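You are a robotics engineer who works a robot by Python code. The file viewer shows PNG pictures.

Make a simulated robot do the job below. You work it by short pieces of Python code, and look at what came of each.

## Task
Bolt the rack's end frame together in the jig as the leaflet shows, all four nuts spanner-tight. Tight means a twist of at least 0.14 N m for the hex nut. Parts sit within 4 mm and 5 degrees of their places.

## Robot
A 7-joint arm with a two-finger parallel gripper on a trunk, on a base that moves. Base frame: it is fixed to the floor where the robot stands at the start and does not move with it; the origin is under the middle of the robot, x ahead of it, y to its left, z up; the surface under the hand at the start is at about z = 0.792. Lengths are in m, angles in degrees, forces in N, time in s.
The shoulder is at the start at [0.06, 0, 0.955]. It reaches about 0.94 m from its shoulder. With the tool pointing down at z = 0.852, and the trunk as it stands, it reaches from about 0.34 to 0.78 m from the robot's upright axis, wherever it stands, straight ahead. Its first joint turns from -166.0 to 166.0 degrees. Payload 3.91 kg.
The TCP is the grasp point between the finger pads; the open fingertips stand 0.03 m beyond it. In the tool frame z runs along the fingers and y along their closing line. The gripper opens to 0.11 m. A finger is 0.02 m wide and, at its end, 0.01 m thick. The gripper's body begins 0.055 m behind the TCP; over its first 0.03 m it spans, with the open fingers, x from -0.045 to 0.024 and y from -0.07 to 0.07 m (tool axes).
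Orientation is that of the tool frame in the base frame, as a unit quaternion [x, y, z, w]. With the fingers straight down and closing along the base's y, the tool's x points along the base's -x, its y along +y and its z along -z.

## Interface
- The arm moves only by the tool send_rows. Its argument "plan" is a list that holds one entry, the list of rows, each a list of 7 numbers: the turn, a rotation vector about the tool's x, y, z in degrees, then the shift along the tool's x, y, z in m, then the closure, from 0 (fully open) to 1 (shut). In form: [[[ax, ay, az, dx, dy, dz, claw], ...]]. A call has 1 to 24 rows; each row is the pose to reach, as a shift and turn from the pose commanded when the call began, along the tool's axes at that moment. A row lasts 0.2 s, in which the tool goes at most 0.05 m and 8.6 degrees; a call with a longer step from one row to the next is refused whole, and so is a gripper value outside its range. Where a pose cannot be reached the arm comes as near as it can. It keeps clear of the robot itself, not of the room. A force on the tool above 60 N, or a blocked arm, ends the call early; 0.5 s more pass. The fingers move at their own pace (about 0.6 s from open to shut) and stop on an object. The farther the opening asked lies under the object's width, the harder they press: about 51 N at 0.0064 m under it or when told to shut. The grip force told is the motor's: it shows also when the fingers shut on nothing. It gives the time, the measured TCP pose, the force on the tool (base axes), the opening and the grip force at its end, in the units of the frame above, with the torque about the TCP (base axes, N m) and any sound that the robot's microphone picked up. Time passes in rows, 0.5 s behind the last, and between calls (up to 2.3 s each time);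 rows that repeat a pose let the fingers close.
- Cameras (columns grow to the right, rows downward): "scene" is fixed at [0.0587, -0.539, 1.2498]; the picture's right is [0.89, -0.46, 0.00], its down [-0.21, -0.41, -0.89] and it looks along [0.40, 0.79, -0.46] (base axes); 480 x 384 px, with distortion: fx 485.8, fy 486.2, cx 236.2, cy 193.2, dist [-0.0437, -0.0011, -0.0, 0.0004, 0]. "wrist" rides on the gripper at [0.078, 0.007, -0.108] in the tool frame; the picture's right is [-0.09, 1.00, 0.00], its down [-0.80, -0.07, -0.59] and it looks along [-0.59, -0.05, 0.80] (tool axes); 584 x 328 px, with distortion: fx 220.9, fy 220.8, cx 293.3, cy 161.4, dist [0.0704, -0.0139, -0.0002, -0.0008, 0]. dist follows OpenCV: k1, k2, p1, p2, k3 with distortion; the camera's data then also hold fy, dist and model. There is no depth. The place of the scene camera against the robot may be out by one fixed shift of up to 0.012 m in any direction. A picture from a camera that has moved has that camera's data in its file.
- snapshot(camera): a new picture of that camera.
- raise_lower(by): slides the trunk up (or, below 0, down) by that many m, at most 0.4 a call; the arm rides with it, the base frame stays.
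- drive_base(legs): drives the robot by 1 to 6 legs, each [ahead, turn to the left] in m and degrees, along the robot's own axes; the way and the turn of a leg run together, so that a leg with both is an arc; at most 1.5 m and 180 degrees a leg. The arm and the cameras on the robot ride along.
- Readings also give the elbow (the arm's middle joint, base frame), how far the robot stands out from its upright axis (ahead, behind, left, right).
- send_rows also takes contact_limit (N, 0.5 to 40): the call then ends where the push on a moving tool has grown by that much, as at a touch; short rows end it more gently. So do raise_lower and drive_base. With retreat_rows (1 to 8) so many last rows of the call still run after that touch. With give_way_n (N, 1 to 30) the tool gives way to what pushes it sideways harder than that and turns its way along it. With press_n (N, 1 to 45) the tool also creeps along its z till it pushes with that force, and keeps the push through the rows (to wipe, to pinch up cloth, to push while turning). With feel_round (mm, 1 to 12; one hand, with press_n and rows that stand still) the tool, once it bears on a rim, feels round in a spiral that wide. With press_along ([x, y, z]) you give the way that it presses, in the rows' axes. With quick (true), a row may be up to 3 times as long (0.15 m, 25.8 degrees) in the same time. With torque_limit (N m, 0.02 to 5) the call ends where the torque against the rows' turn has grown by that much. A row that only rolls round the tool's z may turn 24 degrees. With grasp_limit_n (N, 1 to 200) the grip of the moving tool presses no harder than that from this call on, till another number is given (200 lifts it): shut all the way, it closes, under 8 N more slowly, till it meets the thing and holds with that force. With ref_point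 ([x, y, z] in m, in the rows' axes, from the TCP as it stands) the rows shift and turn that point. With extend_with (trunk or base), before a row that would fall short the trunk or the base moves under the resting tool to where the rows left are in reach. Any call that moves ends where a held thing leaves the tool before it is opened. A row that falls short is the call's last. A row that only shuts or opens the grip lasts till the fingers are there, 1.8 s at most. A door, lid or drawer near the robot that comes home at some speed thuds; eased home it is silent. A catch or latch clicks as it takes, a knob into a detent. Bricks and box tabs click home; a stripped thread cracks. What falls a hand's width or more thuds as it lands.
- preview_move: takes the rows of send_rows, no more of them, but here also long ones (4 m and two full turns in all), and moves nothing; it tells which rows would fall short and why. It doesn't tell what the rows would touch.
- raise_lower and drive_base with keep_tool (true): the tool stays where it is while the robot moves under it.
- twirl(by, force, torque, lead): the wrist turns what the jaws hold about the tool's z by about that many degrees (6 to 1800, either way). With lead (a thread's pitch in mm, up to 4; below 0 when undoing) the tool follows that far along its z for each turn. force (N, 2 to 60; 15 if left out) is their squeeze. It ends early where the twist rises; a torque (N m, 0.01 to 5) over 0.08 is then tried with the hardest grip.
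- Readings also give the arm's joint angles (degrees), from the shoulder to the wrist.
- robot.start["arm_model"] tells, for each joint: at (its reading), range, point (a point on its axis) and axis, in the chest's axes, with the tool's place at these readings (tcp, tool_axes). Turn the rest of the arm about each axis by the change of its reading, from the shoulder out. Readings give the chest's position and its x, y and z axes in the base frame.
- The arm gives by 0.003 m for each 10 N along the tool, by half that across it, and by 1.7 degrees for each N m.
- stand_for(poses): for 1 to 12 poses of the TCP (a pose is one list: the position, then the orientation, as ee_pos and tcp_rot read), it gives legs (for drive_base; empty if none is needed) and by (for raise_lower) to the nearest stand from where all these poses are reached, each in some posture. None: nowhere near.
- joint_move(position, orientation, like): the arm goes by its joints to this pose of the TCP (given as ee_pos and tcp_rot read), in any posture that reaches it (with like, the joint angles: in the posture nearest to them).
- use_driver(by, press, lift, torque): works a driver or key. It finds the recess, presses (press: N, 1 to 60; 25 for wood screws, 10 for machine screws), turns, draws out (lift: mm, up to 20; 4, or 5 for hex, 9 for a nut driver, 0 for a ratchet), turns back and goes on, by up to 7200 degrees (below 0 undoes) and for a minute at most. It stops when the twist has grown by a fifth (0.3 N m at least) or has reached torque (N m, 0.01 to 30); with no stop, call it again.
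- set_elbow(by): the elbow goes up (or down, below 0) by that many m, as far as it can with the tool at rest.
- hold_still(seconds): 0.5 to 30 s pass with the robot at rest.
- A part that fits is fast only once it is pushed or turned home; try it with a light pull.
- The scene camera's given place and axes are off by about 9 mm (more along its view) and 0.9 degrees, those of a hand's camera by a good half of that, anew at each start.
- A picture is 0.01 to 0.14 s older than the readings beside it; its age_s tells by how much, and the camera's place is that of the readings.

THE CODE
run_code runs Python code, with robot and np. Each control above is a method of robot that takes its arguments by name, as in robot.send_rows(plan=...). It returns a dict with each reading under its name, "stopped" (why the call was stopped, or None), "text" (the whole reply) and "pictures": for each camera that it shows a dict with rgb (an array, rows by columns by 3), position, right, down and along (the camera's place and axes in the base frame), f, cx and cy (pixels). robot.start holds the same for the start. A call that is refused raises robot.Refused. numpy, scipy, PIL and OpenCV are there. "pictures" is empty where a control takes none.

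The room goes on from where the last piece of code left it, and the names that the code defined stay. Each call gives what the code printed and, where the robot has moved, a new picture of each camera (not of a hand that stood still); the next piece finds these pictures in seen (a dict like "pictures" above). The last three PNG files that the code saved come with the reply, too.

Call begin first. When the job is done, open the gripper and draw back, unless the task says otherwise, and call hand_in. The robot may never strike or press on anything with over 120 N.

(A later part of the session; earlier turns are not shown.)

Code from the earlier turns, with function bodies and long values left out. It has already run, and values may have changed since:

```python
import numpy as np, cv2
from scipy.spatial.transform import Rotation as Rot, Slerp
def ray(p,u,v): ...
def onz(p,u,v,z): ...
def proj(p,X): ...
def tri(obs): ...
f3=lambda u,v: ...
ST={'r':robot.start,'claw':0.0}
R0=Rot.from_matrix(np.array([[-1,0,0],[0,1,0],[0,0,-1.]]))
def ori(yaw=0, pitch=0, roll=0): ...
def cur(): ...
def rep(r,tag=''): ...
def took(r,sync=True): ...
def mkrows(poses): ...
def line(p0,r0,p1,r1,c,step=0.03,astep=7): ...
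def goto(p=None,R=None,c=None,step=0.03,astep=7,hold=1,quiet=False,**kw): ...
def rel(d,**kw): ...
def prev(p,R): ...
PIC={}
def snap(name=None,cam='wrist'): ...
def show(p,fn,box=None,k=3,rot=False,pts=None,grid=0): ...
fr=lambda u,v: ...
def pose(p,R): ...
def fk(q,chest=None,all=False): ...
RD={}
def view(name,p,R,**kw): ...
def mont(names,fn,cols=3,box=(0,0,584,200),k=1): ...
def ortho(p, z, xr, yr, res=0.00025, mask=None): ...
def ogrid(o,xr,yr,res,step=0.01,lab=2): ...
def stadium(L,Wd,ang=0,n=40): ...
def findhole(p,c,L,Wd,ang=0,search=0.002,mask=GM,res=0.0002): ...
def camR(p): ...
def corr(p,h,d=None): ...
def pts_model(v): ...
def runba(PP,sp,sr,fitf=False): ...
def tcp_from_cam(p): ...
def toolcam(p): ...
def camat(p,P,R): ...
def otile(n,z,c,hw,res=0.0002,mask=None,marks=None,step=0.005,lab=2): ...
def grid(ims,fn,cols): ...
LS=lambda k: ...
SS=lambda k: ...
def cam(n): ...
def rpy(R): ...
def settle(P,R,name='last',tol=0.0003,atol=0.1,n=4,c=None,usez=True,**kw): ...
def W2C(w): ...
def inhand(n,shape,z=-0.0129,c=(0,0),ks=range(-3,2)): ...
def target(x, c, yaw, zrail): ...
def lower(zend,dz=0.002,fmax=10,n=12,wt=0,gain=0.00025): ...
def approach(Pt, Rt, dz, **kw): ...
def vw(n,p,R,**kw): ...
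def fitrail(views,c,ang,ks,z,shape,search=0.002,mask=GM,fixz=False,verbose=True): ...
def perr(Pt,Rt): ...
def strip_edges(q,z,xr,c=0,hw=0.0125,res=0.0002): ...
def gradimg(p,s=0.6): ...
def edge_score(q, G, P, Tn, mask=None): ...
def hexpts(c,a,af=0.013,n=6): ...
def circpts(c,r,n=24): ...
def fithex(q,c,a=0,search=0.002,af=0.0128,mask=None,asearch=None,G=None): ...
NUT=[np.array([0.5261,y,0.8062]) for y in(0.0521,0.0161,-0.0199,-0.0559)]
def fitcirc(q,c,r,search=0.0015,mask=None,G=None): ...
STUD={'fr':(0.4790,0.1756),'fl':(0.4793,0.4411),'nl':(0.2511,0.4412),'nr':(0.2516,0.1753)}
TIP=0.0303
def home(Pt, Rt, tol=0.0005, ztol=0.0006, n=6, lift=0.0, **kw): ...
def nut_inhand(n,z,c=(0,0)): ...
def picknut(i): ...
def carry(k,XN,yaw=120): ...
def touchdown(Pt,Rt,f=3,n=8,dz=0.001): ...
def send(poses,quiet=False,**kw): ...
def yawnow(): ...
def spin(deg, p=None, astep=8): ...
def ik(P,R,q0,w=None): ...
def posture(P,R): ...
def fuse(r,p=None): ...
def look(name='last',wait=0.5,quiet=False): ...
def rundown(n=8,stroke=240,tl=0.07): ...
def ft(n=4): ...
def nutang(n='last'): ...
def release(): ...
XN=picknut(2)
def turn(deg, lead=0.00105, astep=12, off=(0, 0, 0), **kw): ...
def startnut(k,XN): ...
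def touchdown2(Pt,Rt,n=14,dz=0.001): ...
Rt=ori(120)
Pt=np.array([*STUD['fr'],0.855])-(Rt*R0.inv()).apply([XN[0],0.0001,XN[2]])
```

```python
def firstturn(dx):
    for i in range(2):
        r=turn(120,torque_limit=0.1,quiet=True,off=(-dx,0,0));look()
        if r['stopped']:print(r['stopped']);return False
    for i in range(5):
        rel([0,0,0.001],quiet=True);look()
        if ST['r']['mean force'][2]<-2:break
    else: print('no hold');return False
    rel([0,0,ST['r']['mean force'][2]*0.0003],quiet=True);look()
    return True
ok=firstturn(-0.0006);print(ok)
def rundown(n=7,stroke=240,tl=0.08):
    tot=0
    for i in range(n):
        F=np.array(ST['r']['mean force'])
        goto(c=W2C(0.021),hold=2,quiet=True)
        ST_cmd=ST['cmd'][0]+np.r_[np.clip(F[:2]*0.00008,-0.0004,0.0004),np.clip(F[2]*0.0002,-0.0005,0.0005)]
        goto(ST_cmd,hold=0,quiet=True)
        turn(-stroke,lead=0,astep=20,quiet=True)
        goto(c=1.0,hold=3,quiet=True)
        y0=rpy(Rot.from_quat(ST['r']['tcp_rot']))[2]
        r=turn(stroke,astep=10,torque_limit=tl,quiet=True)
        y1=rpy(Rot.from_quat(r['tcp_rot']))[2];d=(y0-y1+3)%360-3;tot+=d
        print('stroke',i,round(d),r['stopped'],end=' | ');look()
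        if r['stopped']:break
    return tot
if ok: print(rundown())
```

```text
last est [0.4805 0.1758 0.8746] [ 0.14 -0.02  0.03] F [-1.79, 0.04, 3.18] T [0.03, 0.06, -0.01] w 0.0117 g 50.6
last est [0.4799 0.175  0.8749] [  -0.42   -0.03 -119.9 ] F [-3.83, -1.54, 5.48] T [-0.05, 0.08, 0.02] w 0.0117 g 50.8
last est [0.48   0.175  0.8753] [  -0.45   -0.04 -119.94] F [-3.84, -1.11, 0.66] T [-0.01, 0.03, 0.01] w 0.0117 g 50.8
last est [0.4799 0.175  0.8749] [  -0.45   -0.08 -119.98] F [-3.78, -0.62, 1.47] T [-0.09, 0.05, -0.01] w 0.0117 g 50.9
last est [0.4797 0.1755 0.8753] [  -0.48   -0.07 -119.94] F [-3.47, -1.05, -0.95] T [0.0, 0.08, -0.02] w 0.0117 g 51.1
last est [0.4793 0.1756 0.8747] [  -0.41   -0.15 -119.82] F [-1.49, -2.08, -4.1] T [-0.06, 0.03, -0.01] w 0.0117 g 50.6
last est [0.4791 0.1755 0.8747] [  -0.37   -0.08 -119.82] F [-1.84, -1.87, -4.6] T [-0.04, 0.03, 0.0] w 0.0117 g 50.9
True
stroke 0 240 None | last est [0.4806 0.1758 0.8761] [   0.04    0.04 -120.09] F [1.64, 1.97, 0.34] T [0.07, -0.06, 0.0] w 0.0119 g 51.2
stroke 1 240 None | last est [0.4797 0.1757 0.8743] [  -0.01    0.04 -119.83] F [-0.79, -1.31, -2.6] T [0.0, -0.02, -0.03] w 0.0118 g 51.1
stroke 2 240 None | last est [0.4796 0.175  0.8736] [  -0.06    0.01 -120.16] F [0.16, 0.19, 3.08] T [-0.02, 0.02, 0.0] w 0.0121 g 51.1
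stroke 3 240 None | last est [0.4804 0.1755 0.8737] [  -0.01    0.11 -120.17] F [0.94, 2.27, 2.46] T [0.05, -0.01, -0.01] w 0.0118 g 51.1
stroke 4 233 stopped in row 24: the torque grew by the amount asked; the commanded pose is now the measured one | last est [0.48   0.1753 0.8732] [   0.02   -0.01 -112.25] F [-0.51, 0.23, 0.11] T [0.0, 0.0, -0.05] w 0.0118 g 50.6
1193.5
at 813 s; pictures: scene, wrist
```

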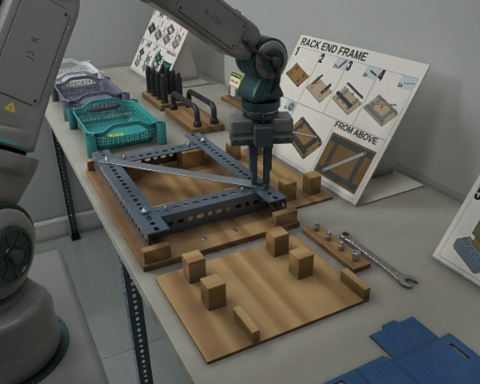

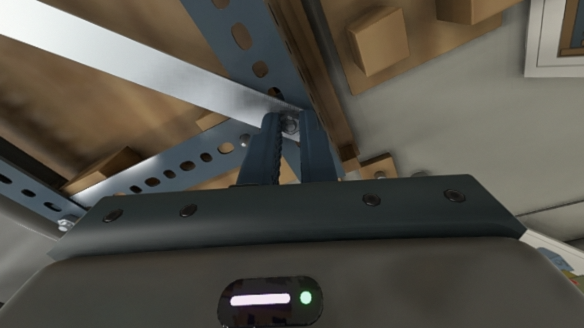

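```python
def snug(tmax=0.06,n=8,st=4):
    for i in range(n):
        turn(st,quiet=True);F,T=ft();y=rpy(Rot.from_quat(ST['r']['tcp_rot']))[2]
        print(y,F,T,ST['r']['gripper_width'])
        if T[2]>tmax:break
snug()
release()
for N in NUT:N[0]=0.5255
XN=picknut(3)
```

```text
-115.99 [1.6175 2.0575 0.565 ] [ 0.0425 -0.035   0.045 ] 0.0118
-119.9 [1.64   2.565  0.5725] [ 0.04  -0.055  0.045] 0.0118
-124.05 [1.83  1.77  0.715] [ 0.005  -0.085   0.0675] 0.0118
[-27.1, 24.4, -9.3, 96.5, 4.4, 59.1, 16.1] -0.0
nut seen [ 0.5255 -0.0549  0.8062] -2.012011121803672 6.098072227998676
err [-0.04 -0.   11.2 ] [ 0.19 -0.14  0.12] F [-0.33, 0.05, 0.05] [-0.04, -0.02, 0.03]
err [ 1.41 -0.18 -0.33] [ 0.19 -0.14  0.09] F [-0.05, 0.02, 0.21] [0.0, 0.0, -0.01]
home 1 [ 0.05 -0.24 -0.31] [ 0.21 -0.2   0.1 ] [0.35, -0.12, -0.33]
p1 est [ 0.526  -0.0562  0.8314] [-0.29  0.04  0.11] F [-0.13, -0.46, 0.12] T [0.03, -0.03, -0.01] w 0.0119 g 50.9
nut in hand [  0.3    0.43 -25.19] -2.9 4.24
p2 est [ 0.5244 -0.054   0.9136] [-0.25  0.06  0.15] F [0.23, 0.21, 0.14] T [-0.01, 0.0, 0.0] w 0.0119 g 51.4
nut in hand [  0.38   0.43 -25.19] -2.2 4.58
at 841 s; pictures: scene, wrist, a.png
```

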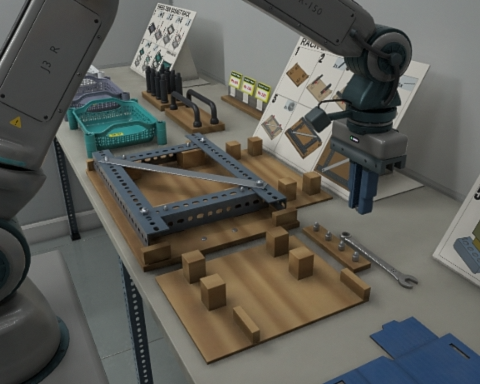

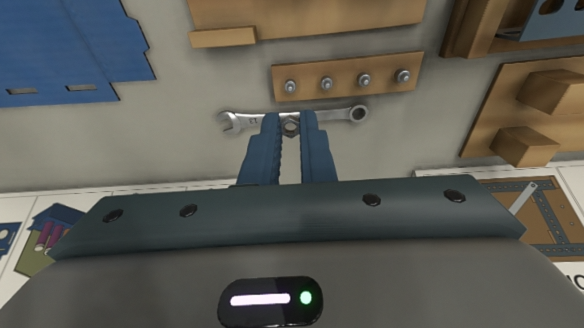

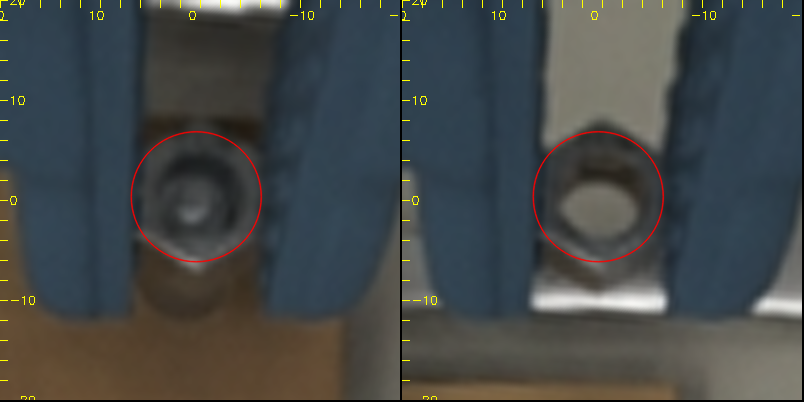

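```python
Pt,Rt=carry('nl',XN,yaw=170)
print(ST['r']['joint angles'])
touchdown2(Pt,Rt)
e,a=perr(Pt,Rt)
ok=e[2]<-0.004 and firstturn(XN[0]+0.0002);print(ok,ST['r']['joint angles'])
```

```text
err [ 0.96 -1.    9.43] [0.19 0.29 0.14] F [0.12, -0.28, -0.33] [0.02, 0.02, 0.0]
err [-0.93  0.52  3.35] [-0.03 -0.19  0.16] F [-0.34, 0.15, 0.16] [-0.02, -0.02, 0.0]
home 2 [ 0.37 -0.02  0.53] [-0.03 -0.21  0.13] [-0.14, -0.03, 0.04]
[-38.4, 29.8, 29.2, 100.1, -17.6, 54.6, -95.5]
[-0.4  0.6  1.8] [-0.06 -0.2   0.07] [-0.02, -0.2, -0.04] [-0.04, -0.03, 0.01]
[0.1 0.2 1.5] [-0.02 -0.21  0.17] [0.06, -0.1, 0.26] [0.0, -0.02, -0.04]
[-0.9  0.4 -0.2] [-0.02 -0.18  0.14] [0.02, 0.04, 0.38] [-0.01, -0.01, 0.01]
[0.8 1.1 0. ] [-0.04 -0.22  0.12] [-0.47, -0.17, -0.2] [0.0, 0.02, 0.01]
[ 0.2  1.5 -0.8] [-0.01 -0.23  0.16] [-0.04, 0.41, 0.79] [-0.01, -0.03, 0.02]
[-0.2  1.3 -0.8] [ 0.02 -0.31  0.15] [0.29, 0.5, 5.1] [-0.04, -0.02, 0.0]
[ 0.   0.  -2.3] [-0.1  -0.28  0.16] [0.16, -0.67, 3.04] [-0.07, -0.05, 0.02]
[-0.3 -0.4 -2.7] [-0.05 -0.22  0.15] [0.44, -0.61, -0.01] [-0.01, -0.01, 0.0]
[-0.5  0.  -3.3] [ 0.01 -0.32  0.14] [2.22, 1.4, 0.27] [0.01, -0.04, 0.02]
[ 0.3 -0.2 -4.4] [-0.06 -0.21  0.15] [0.23, -0.28, 0.56] [-0.01, 0.0, 0.0]
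[ 0.1  0.  -4.4] [-0.12 -0.29  0.13] [1.79, -1.72, 0.38] [-0.01, -0.02, 0.0]
[ 0.2  0.2 -4.6] [-0.05 -0.23  0.16] [1.22, -1.32, 2.74] [-0.05, -0.01, -0.01]
last est [0.2512 0.4409 0.8753] [-0.07  0.04 49.62] F [-0.19, -1.14, 4.57] T [-0.04, 0.0, 0.05] w 0.0119 g 51.3
last est [0.2507 0.4414 0.8744] [  0.17   0.1  -70.29] F [-1.47, -0.2, 4.11] T [-0.07, 0.08, -0.02] w 0.0119 g 50.8
last est [0.2509 0.4415 0.8746] [  0.29  -0.   -70.23] F [1.44, -1.26, 2.6] T [-0.05, 0.04, -0.01] w 0.0119 g 51.3
last est [0.2512 0.4413 0.8747] [  0.26   0.03 -70.12] F [1.21, -0.91, 0.32] T [-0.03, 0.01, -0.02] w 0.0119 g 50.7
last est [0.2509 0.4415 0.8746] [  0.24   0.04 -70.05] F [0.85, -1.24, 0.28] T [-0.03, 0.03, -0.02] w 0.0119 g 50.7
last est [0.2508 0.4414 0.8746] [  0.13   0.03 -70.05] F [0.41, -1.3, -5.46] T [-0.03, 0.08, 0.03] w 0.0119 g 51.3
last est [0.2508 0.4414 0.8746] [  0.14   0.03 -70.05] F [-0.41, -1.56, -2.7] T [-0.03, 0.02, 0.01] w 0.0119 g 51.4
True [-80.1, 29.9, -26.2, 100.7, 15.9, 53.0, 117.3]
at 877 s; pictures: scene, wrist
```

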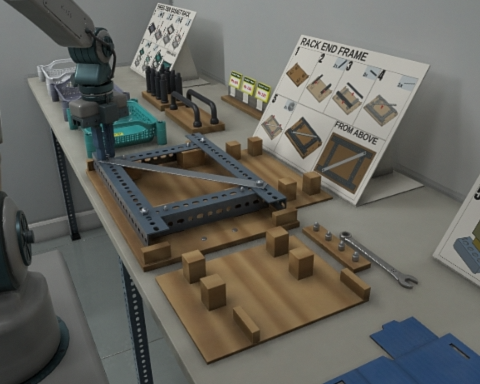

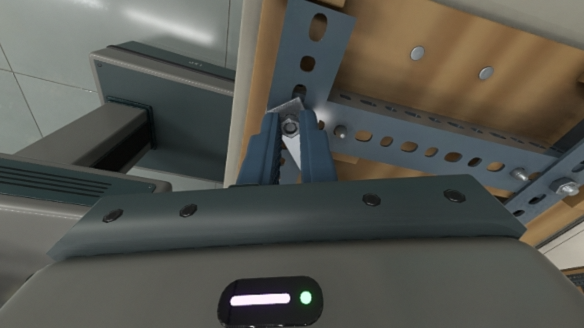

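```python
rel([0,0,-0.0012],quiet=True);look()
print(rundown())
snug()
```

```text
last est [0.2513 0.4415 0.8748] [  0.22   0.06 -70.07] F [-0.43, -1.5, 2.31] T [-0.03, 0.07, -0.02] w 0.0119 g 51.2
stroke 0 240 None | last est [0.2511 0.4416 0.8735] [  0.11   0.2  -70.23] F [1.78, 2.31, -0.1] T [0.02, -0.05, 0.02] w 0.0118 g 51.2
stroke 1 240 None | last est [0.2506 0.4425 0.8714] [  0.2    0.28 -70.18] F [-2.6, 2.52, 0.36] T [0.06, 0.13, 0.02] w 0.0119 g 50.4
stroke 2 240 None | last est [0.2512 0.4418 0.8719] [  0.08   0.13 -70.17] F [1.73, 2.03, 0.79] T [0.02, -0.01, 0.01] w 0.0122 g 51.3
stroke 3 240 None | last est [0.2516 0.442  0.8702] [  0.09   0.17 -70.18] F [1.71, 1.84, 0.43] T [0.03, -0.02, 0.01] w 0.012 g 51.2
stroke 4 232 stopped in row 24: the torque grew by the amount asked; the commanded pose is now the measured one | last est [0.2512 0.4423 0.8701] [  0.05  -0.09 -62.4 ] F [0.12, -1.61, -0.07] T [-0.03, -0.02, -0.03] w 0.0119 g 51.5
1193.26
-66.17 [-0.2125 -1.29   -0.01  ] [0.0075 0.015  0.0525] 0.0119
-69.96 [-0.2475 -1.8225  0.0125] [-0.01   -0.015   0.0475] 0.0119
-73.99 [-0.6175 -1.5675  0.135 ] [0.0275 0.005  0.035 ] 0.0119
-78.14 [-0.0825 -1.3875  0.1075] [-0.025  -0.005   0.0525] 0.0119
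-81.89 [ 1.46 -2.52  0.18] [-0.0275 -0.045   0.075 ] 0.0119
at 947 s; pictures: scene, wrist
```

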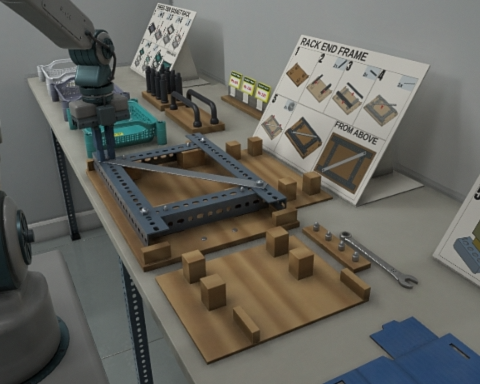

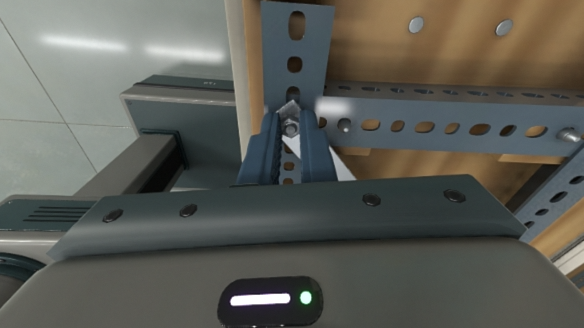

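```python
release()
Rt=ori(49.1);Pt=np.array([*STUD['nr'],0.8688])
goto([Pt[0],Pt[1],0.925],Rt,quiet=True)
goto(Pt+[0,0,0.025],Rt,step=0.012,quiet=True);look('u0')
print(fithex(cam('u0'),[*STUD['nr'],0.8433],np.radians(49),search=0.0015))
approach(Pt,Rt,0.012);approach(Pt,Rt,0.0,contact_limit=5);home(Pt,Rt)
goto(c=1.0,hold=3,quiet=True);look()
r=turn(100,astep=6,torque_limit=0.08);look()
if r['stopped']:snug()
```

```text
[-68.7, 24.3, -10.9, 97.3, 5.2, 58.7, 55.7] 0.0
u0 est [0.2535 0.1743 0.893 ] [ 0.21 -0.16 49.54] F [0.11, 0.24, -0.05] T [-0.02, -0.01, -0.03] w 0.0218 g 0.0
(array([0.2513, 0.1759, 0.8433]), np.float64(46.889559836935476), np.float64(6.414027799514597))
err [ 0.44 -0.32 12.3 ] [0.24 0.04 0.02] F [-0.01, 0.07, 0.03] [-0.03, 0.01, -0.01]
err [ 0.5  -0.39 -1.75] [-0.49 -0.06 -0.05] F [0.24, -0.1, -0.11] [0.0, -0.01, 0.01]
home 1 [0.01 0.06 0.16] [-0.44 -0.1  -0.04] [0.16, 0.2, 0.0]
last est [0.2519 0.1756 0.8689] [-0.37  0.27 49.05] F [0.02, -0.41, 0.2] T [0.02, 0.02, -0.01] w 0.0116 g 50.1
 t 967.0 p [0.2529, 0.1755, 0.8693] rpy [-0.5  0.   8.6] F [0.0, -0.7, -0.7] T [0.0, -0.02, -0.07] w 0.0116 g 50.6 stop stopped in row 8: the torque grew by the amount asked; the commanded pose is now the measured one
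   > joints allow a turn about the tool's z of: [150.0, -200.0]
   > stopped in row 8: the torque grew by the amount asked; the commanded pose is now the measured one
last est [0.252  0.1756 0.8688] [-0.34  0.08  8.68] F [0.09, -1.09, 0.12] T [0.04, -0.03, -0.04] w 0.0116 g 51.5
4.81 [ 0.0325 -0.4725  0.27  ] [ 0.0075 -0.0025  0.0375] 0.0116
1.03 [ 0.1925 -0.4     0.3275] [ 0.01   -0.0075  0.045 ] 0.0116
-3.09 [1.325 2.11  0.01 ] [ 0.0575 -0.0175  0.0675] 0.0116
at 975 s; pictures: scene, wrist
```

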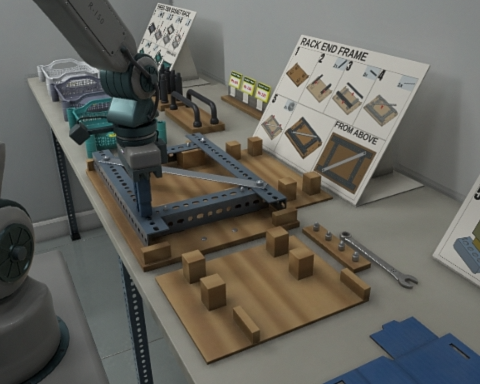

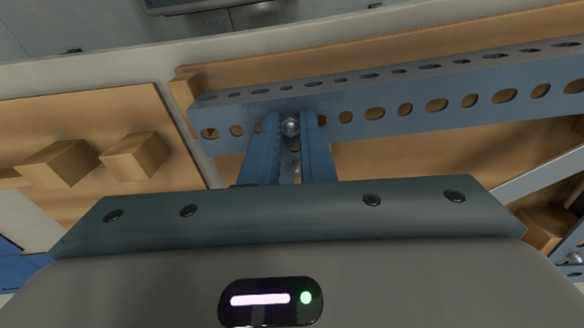

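```python
release()
goto([0.50,0.03,0.93],ori(0),c=W2C(0.09),quiet=True)
vw('k1',[0.60,0.016,0.845],ori(0))
vw('k2',[0.60,-0.12,0.845],ori(0))
goto([0.565,-0.05,0.87],ori(0),quiet=True)
vw('k3',[0.565,-0.03,0.85],ori(-90),c=W2C(0.05))
vw('k4',[0.565,-0.16,0.85],ori(-90))
ims=[otile(n,0.786,(0.566,-0.055),(0.022,0.095),0.00012,step=0.002,lab=5) for n in('k1','k2','k3','k4','n2','n6')]
grid(ims[:4],'a.png',1)
```

```text
[-49.3, -2.5, -13.9, 133.5, -1.0, 49.2, 35.9] 0.0
at 992 s; pictures: scene, wrist, a.png
```

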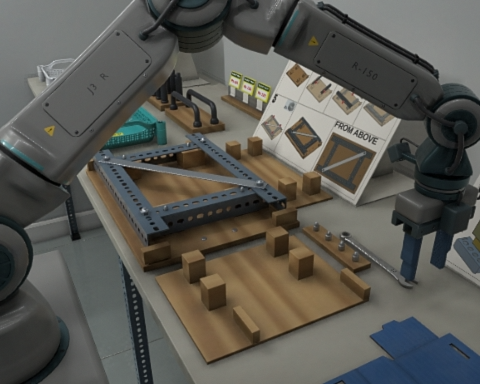

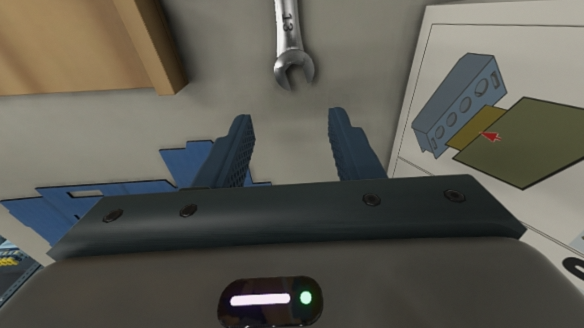

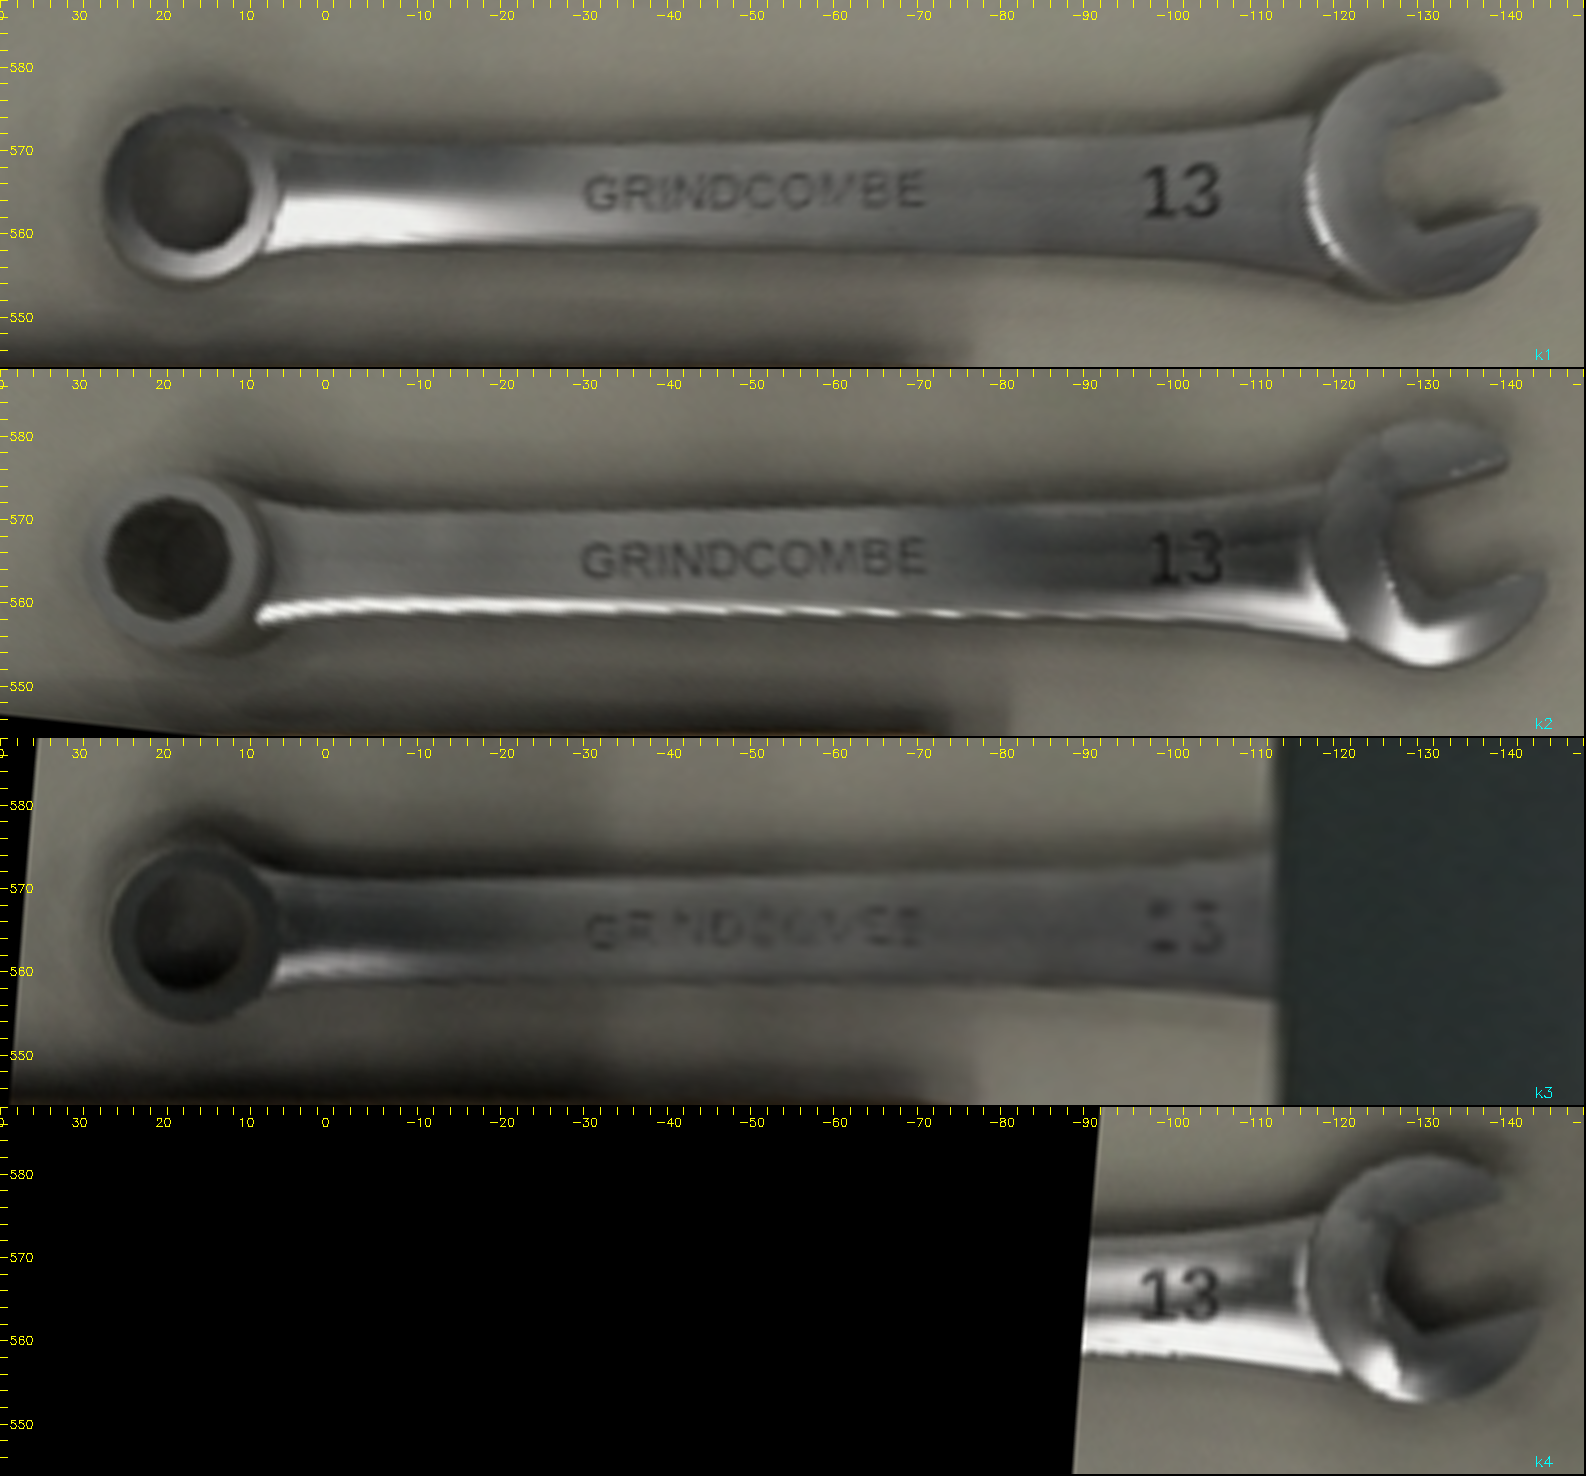

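```python
goto([0.565,-0.10,0.88],ori(-90),quiet=True)
spin(180,[0.565,-0.088,0.88])
Rt=ori(90);Pt=np.array([0.5651,-0.088,0.7800+TIP])
goto(Pt+[0,0,0.03],Rt,c=W2C(0.026),step=0.012,quiet=True);look('k5')
approach(Pt,Rt,0.015);approach(Pt,Rt,0.004,contact_limit=5)
for i in range(8):
    e,a=perr(Pt,Rt)
    rel([-e[0]*0.5,-e[1]*0.5,-0.001],quiet=True);look()
    if ST['r']['mean force'][2]>2:break
grid([otile('last',0.7855,(0.566,-0.11),(0.03,0.045),0.0001,step=0.002,lab=5)],'a.png',1)
```

```text
k5 est [ 0.5643 -0.0881  0.8373] [ 0.29 -0.01 89.98] F [-0.06, -0.17, -0.37] T [0.0, -0.02, 0.02] w 0.0258 g 0.0
err [-0.32 -0.18 16.2 ] [-0.02  0.28 -0.02] F [0.04, 0.33, 0.07] [0.0, -0.01, -0.03]
err [0.43 1.39 3.31] [-0.23 -0.21  0.01] F [-0.09, 0.03, -0.01] [-0.01, 0.03, -0.03]
last est [ 0.5638 -0.0866  0.8126] [-0.18  0.2  90.  ] F [0.46, -0.2, -0.15] T [0.0, 0.01, -0.01] w 0.0258 g 0.1
last est [ 0.5645 -0.0875  0.8122] [-0.18  0.18 89.98] F [-0.06, 0.04, 0.0] T [0.0, -0.01, 0.01] w 0.0258 g 0.0
last est [ 0.5652 -0.0879  0.811 ] [-0.2   0.24 89.99] F [0.06, 0.1, -0.2] T [-0.01, 0.0, -0.02] w 0.0258 g 0.0
last est [ 0.5649 -0.0882  0.81  ] [-0.09  0.22 89.99] F [-0.35, -0.23, 0.5] T [0.01, -0.01, -0.01] w 0.0258 g 0.1
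last est [ 0.5649 -0.0885  0.8099] [-0.19  0.08 90.01] F [0.9, 0.99, 4.42] T [0.09, 0.07, -0.01] w 0.0258 g 0.0
at 1010 s; pictures: scene, wrist, a.png
```

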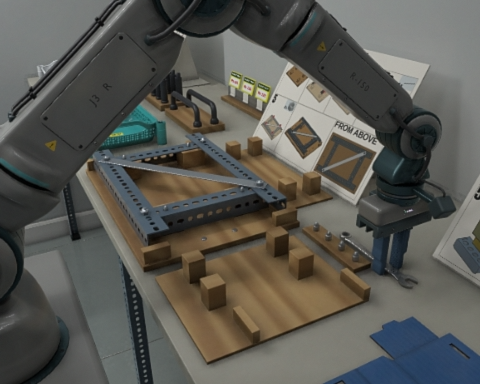

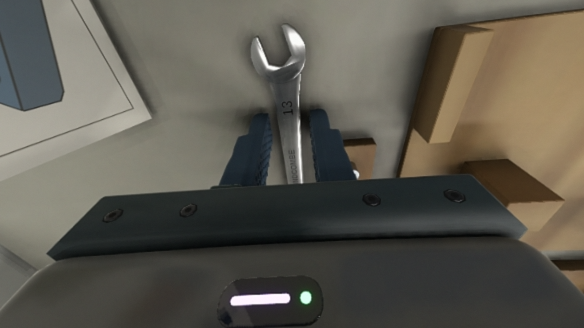

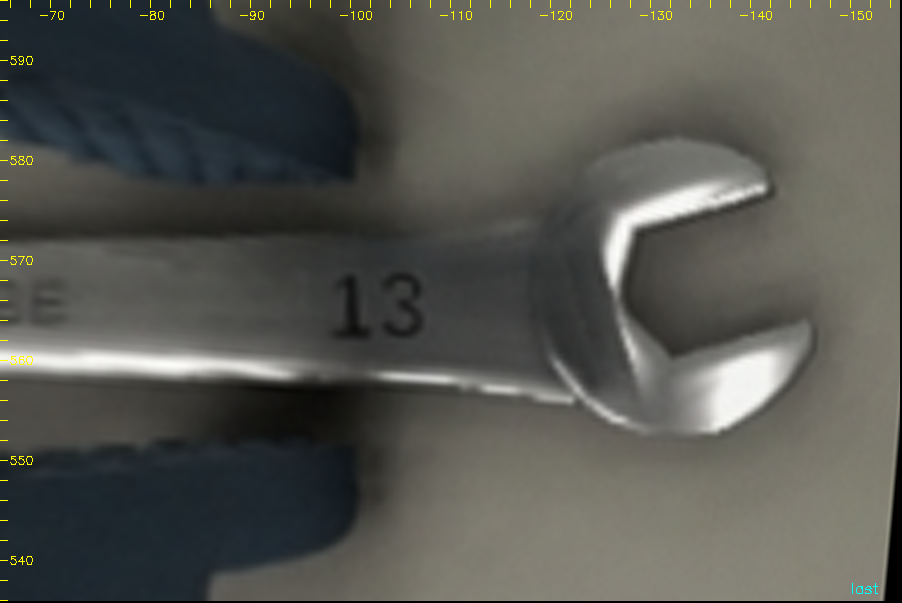

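```python
rel([0,0,0.0019],quiet=True);look()
for i in range(3):
    if ST['est'][0][2]<0.8103 or ST['r']['mean force'][2]>0.7: rel([0,0,0.0006],quiet=True);look()
goto(c=1.0,hold=3,quiet=True);Psp,Rsp=look('k6')
r=rel([0,0,0.012],step=0.003,contact_limit=6)
look('k7')
rel([0,0,0.05],step=0.012,quiet=True);look('k8')
zs=0.7852-Psp[2]
grid([otile(camat(PIC[n],[0,0,0],R0),zs,(-0.025,0),(0.042,0.025),0.0001,step=0.002,lab=5) for n in('k6','k7','k8')],'a.png',3)
show(snap(cam='scene'),'b.png',box=(320,170,440,300),k=8)
```

```text
last est [ 0.5646 -0.0881  0.8097] [-0.16  0.19 90.03] F [0.41, 0.07, 0.51] T [-0.02, 0.0, -0.08] w 0.0258 g 0.0
last est [ 0.5647 -0.0885  0.8097] [-0.19  0.22 90.  ] F [-0.28, 0.59, -0.19] T [0.02, 0.0, -0.03] w 0.0258 g 0.0
last est [ 0.5653 -0.0891  0.8107] [-0.2   0.18 90.02] F [-0.31, 0.14, -0.12] T [0.01, 0.0, -0.01] w 0.0258 g 0.0
k6 est [ 0.5653 -0.0891  0.8107] [-0.19  0.18 90.02] F [0.35, -0.17, 0.6] T [0.02, 0.0, 0.0] w 0.0137 g 51.2
 t 1016.1 p [0.5656, -0.0874, 0.8245] rpy [-0.2  0.3 90. ] F [0.4, -0.6, -1.4] T [-0.01, -0.01, -0.04] w 0.0137 g 51.0 stop None
   > joints allow a turn about the tool's z of: [310.0, -110.0]
k7 est [ 0.5646 -0.0884  0.8237] [-0.19  0.28 90.01] F [-0.1, -0.03, -0.75] T [-0.01, -0.03, -0.01] w 0.0137 g 50.6
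k8 est [ 0.5665 -0.0878  0.8743] [-0.11  0.28 89.99] F [0.17, -0.14, -0.49] T [-0.03, 0.02, 0.01] w 0.0137 g 50.9
at 1019 s; pictures: scene, wrist, a.png, b.png
```

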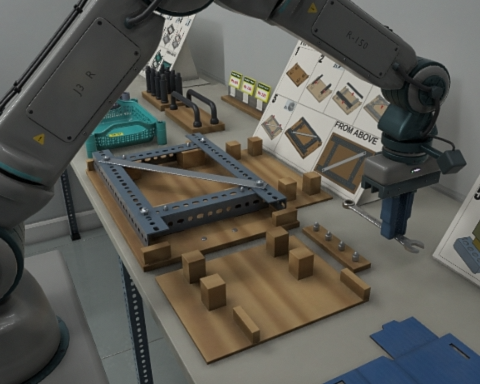

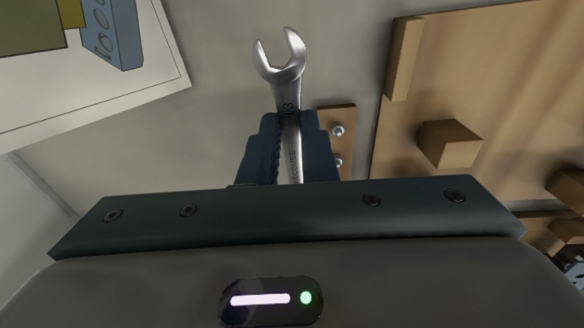

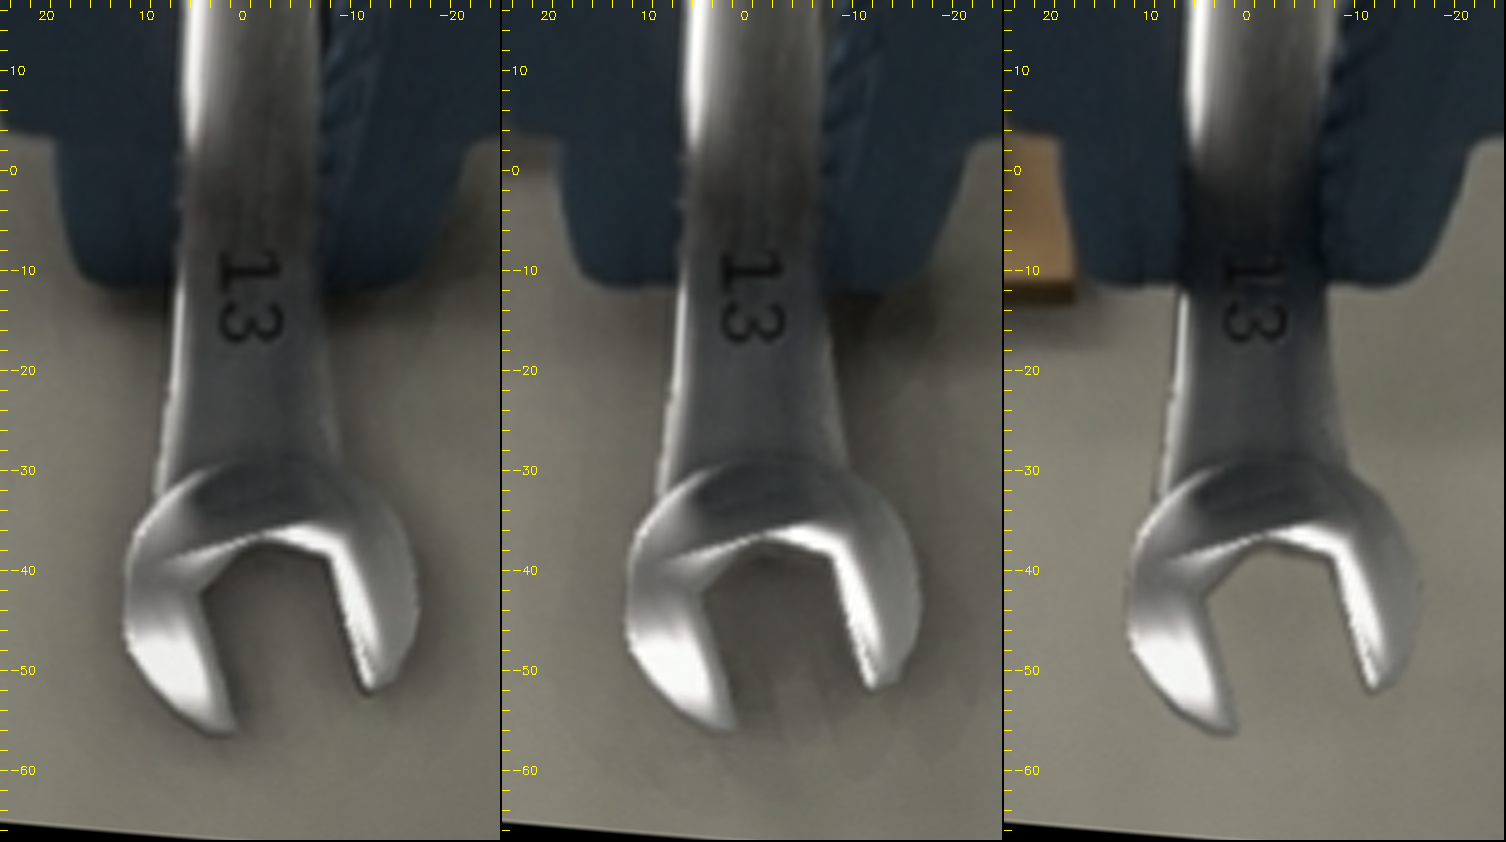

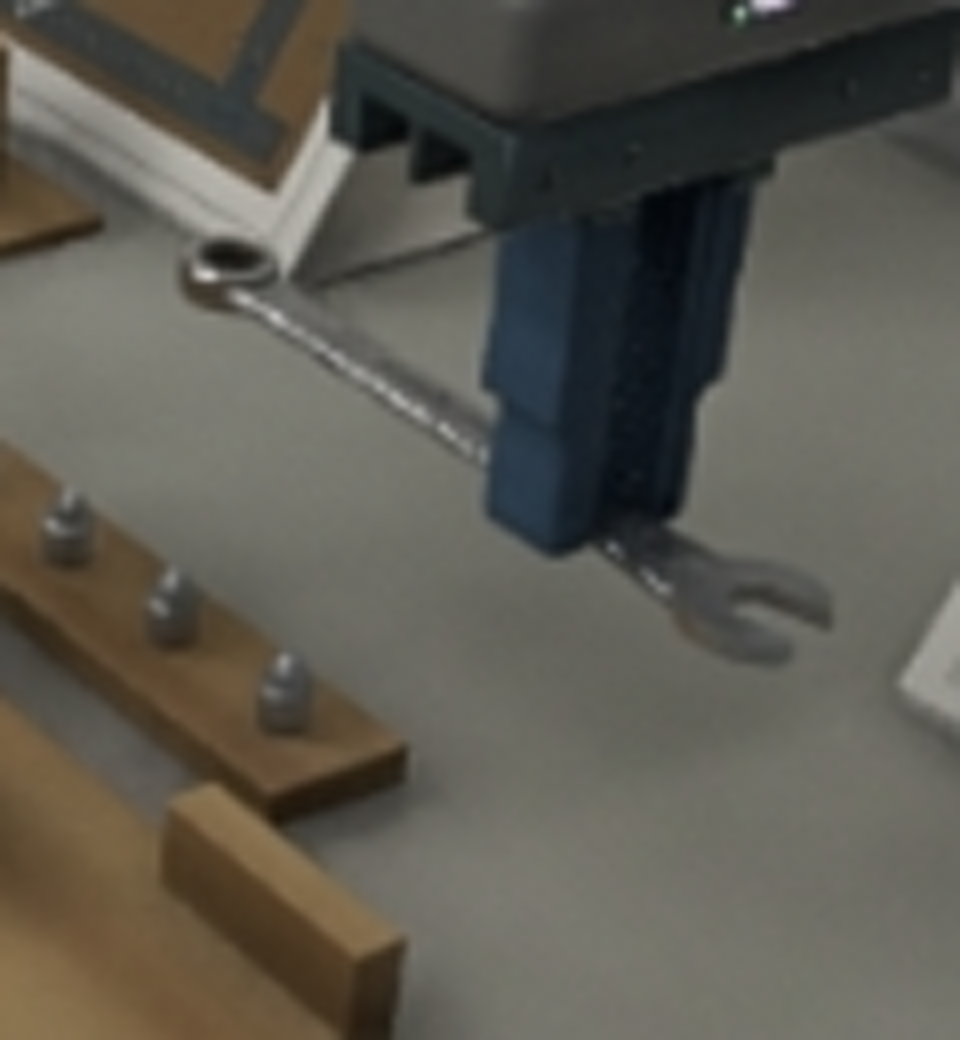

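```python
JU=np.array([np.cos(np.radians(195.4)),np.sin(np.radians(195.4)),0]);JN=np.array([-JU[1],JU[0],0])
JJ=0.0449*JU-0.0095*JN+[0,0,-0.031]   # nut centre in the jaw, at the jaw's underside
print(JJ)
SEAT={'nr':0.8368,'fl':0.8368,'fr':0.8395,'nl':0.8395}
NP={k:np.array(STUD[k]) for k in STUD}
def sp_pose(k,phi,back=0,up=0):
    R=ori(phi,0.5);M=R*R0.inv()
    return np.array([*NP[k],SEAT[k]+0.0013+up])-M.apply(JJ+JU*back),R
def see_nut(k,n='last',a0=None,search=0.0015):
    X,a,s=fithex(cam(n),[*NP[k],SEAT[k]+0.0065],0 if a0 is None else np.radians(a0),search=search,asearch=(True if a0 is None else None))
    return X,a,s
def jawview(n,fn='a.png'):
    q=camat(PIC[n],[0,0,0],R0)
    return otile(q,-0.0255,(-0.048,-0.004),(0.024,0.022),0.00008,step=0.002,lab=5,marks=[(JJ[0],JJ[1])])
goto([0.55,-0.08,0.925],ori(90),quiet=True)
goto([0.47,0.05,0.925],ori(90),quiet=True)
spin(-109,[0.50,0.15,0.925],astep=5)
k='fr';phi=-19.4
P_,R_=sp_pose(k,phi,0.021,0.03);goto(P_,R_,step=0.015,quiet=True)
P_,R_=sp_pose(k,phi,0.021,0.012);goto(P_,R_,step=0.006,quiet=True);look('m0')
X,a,s=see_nut(k,'m0');print(X,a,s)
grid([jawview('m0'),otile('m0',SEAT[k]+0.0065,NP[k],0.02,0.0001,step=0.002,lab=5,marks=[p[:2] for p in hexpts(X,np.radians(a),n=2)[0]])],'a.png',2)
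```

```text
[-0.0458 -0.0028 -0.031 ]
m0 est [0.5439 0.1626 0.883 ] [ -0.03  -0.58 -19.48] F [-0.35, 0.24, -0.53] T [0.02, 0.02, -0.01] w 0.0137 g 50.8
[0.48   0.1749 0.846 ] -2.1542958320916625 4.633787877672612
at 1030 s; pictures: scene, wrist, a.png
```

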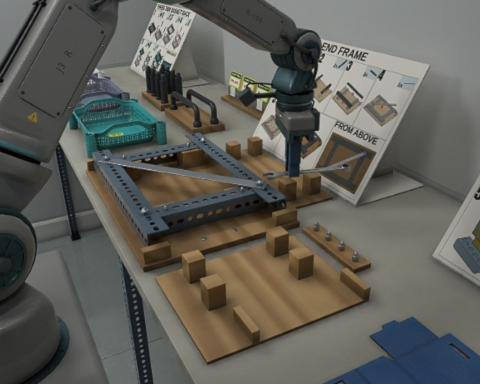

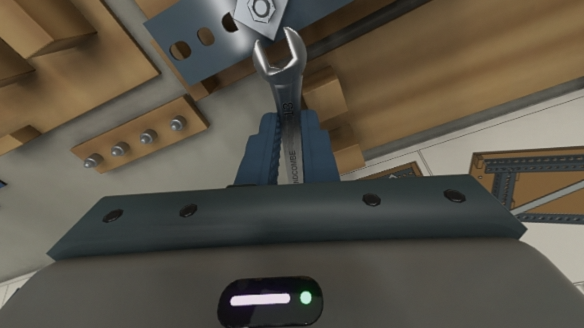

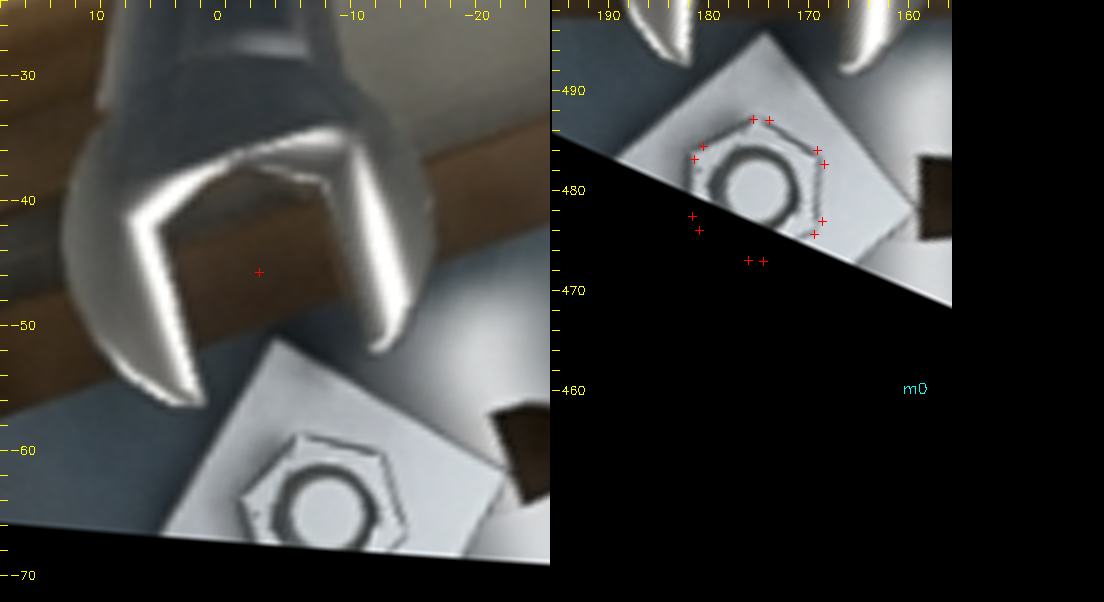

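```python
def nut_in_jaw(n,k,u0):
    P_,R_=RD[n]['fused'];z=SEAT[k]+0.0065-P_[2]
    q=camat(PIC[n],[0,0,0],R0);M=R_*R0.inv()
    c=M.inv().apply(np.array([*NP[k],SEAT[k]+0.0065])-P_)
    st=c+[0,0,0.8485-SEAT[k]-0.0065]
    X,s=fitcirc(q,st,0.0031,search=0.0015)
    d=X-JJ
    return d@JU,d@JN,(c-JJ)@JU,(c-JJ)@JN
def engage(k,phi):
    P_,R_=sp_pose(k,phi,0.021,0.0)
    approach(P_,R_,0.005);approach(P_,R_,0.0,contact_limit=4);home(P_,R_,tol=0.001,ztol=0.0005)
    M=R_*R0.inv();u=M.apply(JU);n=M.apply(JN);u[2]=0;n[2]=0
    Pe,_=sp_pose(k,phi,0,0)
    for i in range(24):
        e=ST['est'][0]-Pe;back=-e@u;F=np.array(ST['r']['mean force'])
        if back<0.0007 or (F@u<-3.5 and back<0.0035):break
        if F@u<-6:print('blocked');break
        step=min(back,0.003 if back>0.016 else 0.002)
        lat=-0.5*(e@n) if back>0.012 else 0
        if abs(F@n)>0.7:lat=np.clip((F@n)*0.00018,-0.0008,0.0008)
        rel(u*step+n*lat+[0,0,-0.5*e[2]],quiet=True);look(quiet=True)
        e=ST['est'][0]-Pe;F=np.array(ST['r']['mean force'])
        print('back %.1f lat %.1f z %.1f'%(-e@u*1e3,e@n*1e3,e[2]*1e3),'seen',np.round(np.array(nut_in_jaw('last',k,0)[:2])*1e3,1),'Fu %.1f Fn %.1f Fz %.1f'%(F@u,F@n,F[2]),ST['r']['ft_torque'])
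NP['fr']=np.array([0.4798,0.1752]);phi=-17.7
P_,R_=sp_pose('fr',phi,0.021,0.008);goto(P_,R_,step=0.004,quiet=True);look()
F0,T0=ft(8);print(F0,T0)
engage('fr',phi)
grid([jawview('last'),show(snap(cam='scene'),'a.png',box=(235,145,335,205),k=8)],'a.png',2)
```

```text
last est [0.5434 0.164  0.8795] [ -0.06  -0.44 -17.77] F [-0.1, 0.07, -0.76] T [0.01, 0.03, -0.04] w 0.0137 g 51.1
[-0.0625 -0.0438 -0.6638] [0.0187 0.0312 0.0063]
err [-0.29  0.32  4.94] [-0.05  0.04 -0.03] F [0.11, -0.13, -0.33] [0.03, 0.0, 0.01]
err [-0.18  1.03 -0.45] [ 0.02  0.05 -0.1 ] F [0.09, -0.25, -0.92] [0.04, 0.02, -0.03]
home 3 [0.19 0.41 0.14] [-0.03  0.07 -0.09] [0.18, -0.18, -0.67]
back 17.6 lat 0.4 z 0.6 seen [17.5 -0.3] Fu 0.2 Fn -0.0 Fz -1.1 [0.0, 0.02, 0.0]
back 14.7 lat -1.4 z 0.7 seen [14.9  1.1] Fu 0.2 Fn 0.2 Fz -0.3 [0.04, 0.03, -0.01]
back 12.6 lat 1.1 z 0.4 seen [13.1 -0.4] Fu -0.6 Fn -1.3 Fz -0.8 [0.04, -0.02, -0.05]
back 12.1 lat 0.4 z 0.7 seen [12.9 -0.2] Fu -4.5 Fn -1.1 Fz -0.7 [0.05, -0.05, -0.1]
back 10.4 lat 0.9 z -0.2 seen [11.3  0.2] Fu -6.2 Fn -0.6 Fz -0.7 [0.04, -0.19, -0.11]
blocked
at 1046 s; pictures: scene, wrist, a.png
```

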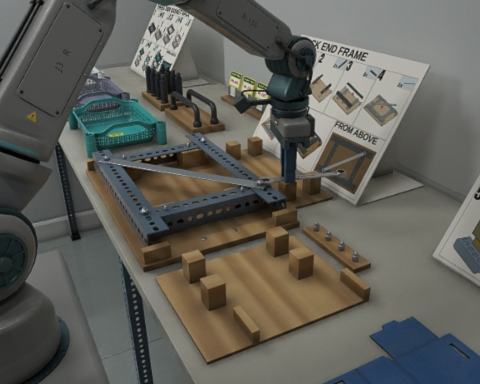

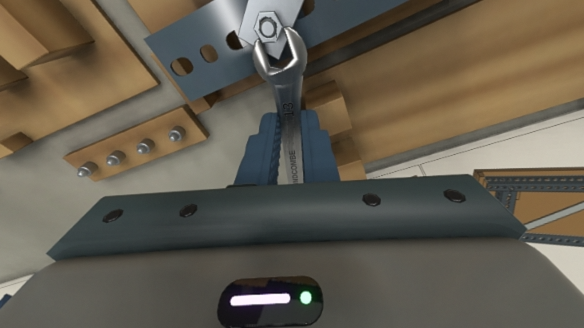

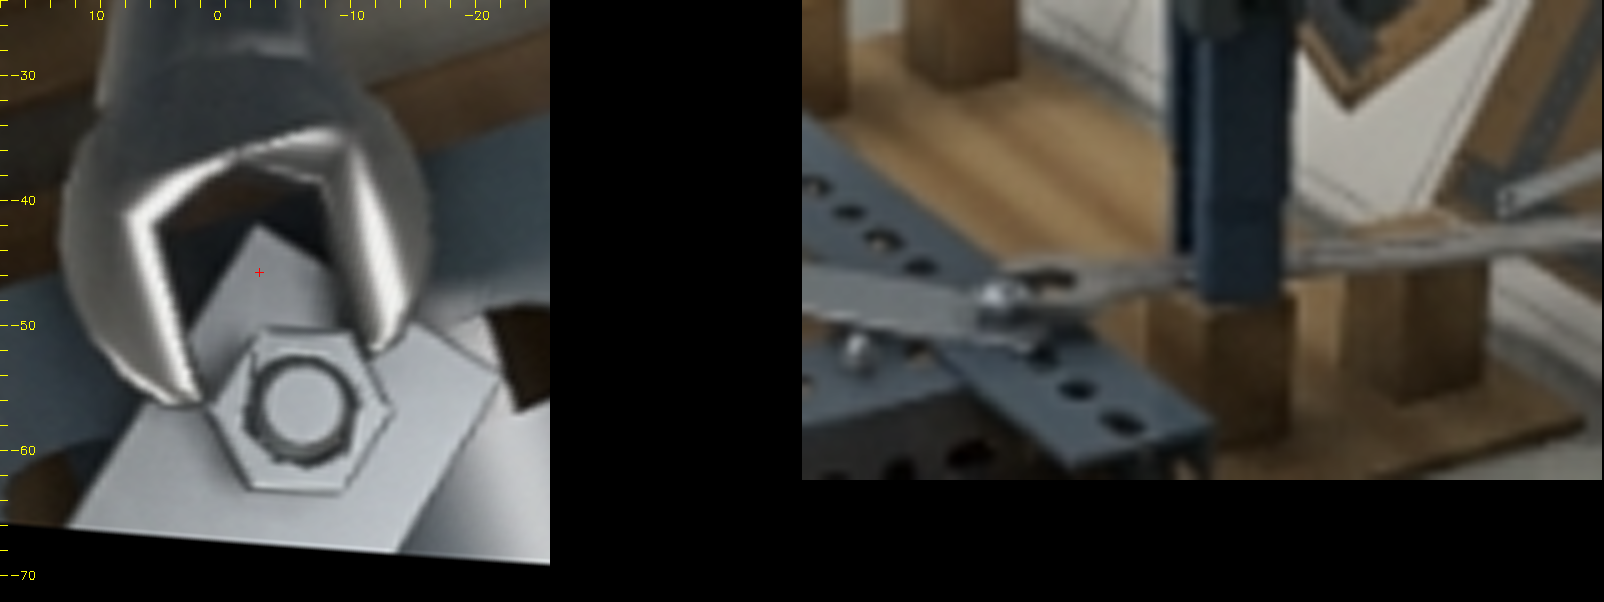

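```python
M=ST['cmd'][1]*R0.inv();u=M.apply(JU);u[2]=0
rel(-u*0.005,quiet=True);look('m1')
rel([0,0,0.009],step=0.003,quiet=True);rel(u*0.003,quiet=True);look('m2')
ims=[]
for n in('m1','m2'):
    X,a,s=see_nut('fr',n);print(X,a,s)
    ims.append(otile(n,SEAT['fr']+0.0065,NP['fr'],0.016,0.00006,step=0.002,lab=5,marks=[p[:2] for p in hexpts(X,np.radians(a),n=2)[0]]))
grid(ims+[jawview('m1')],'a.png',3)
```

```text
m1 est [0.5372 0.162  0.8713] [ -0.01  -0.48 -17.82] F [0.05, -0.58, -0.44] T [0.01, 0.01, 0.01] w 0.0137 g 50.8
m2 est [0.5355 0.1631 0.8798] [ -0.04  -0.48 -17.77] F [0.1, -0.07, -0.83] T [0.02, 0.01, 0.04] w 0.0137 g 50.8
[0.4789 0.1745 0.846 ] 9.617001978764097 6.332882548840733
[0.4789 0.1746 0.846 ] 10.920836887135614 6.771411654456535
at 1049 s; pictures: scene, wrist, a.png
```

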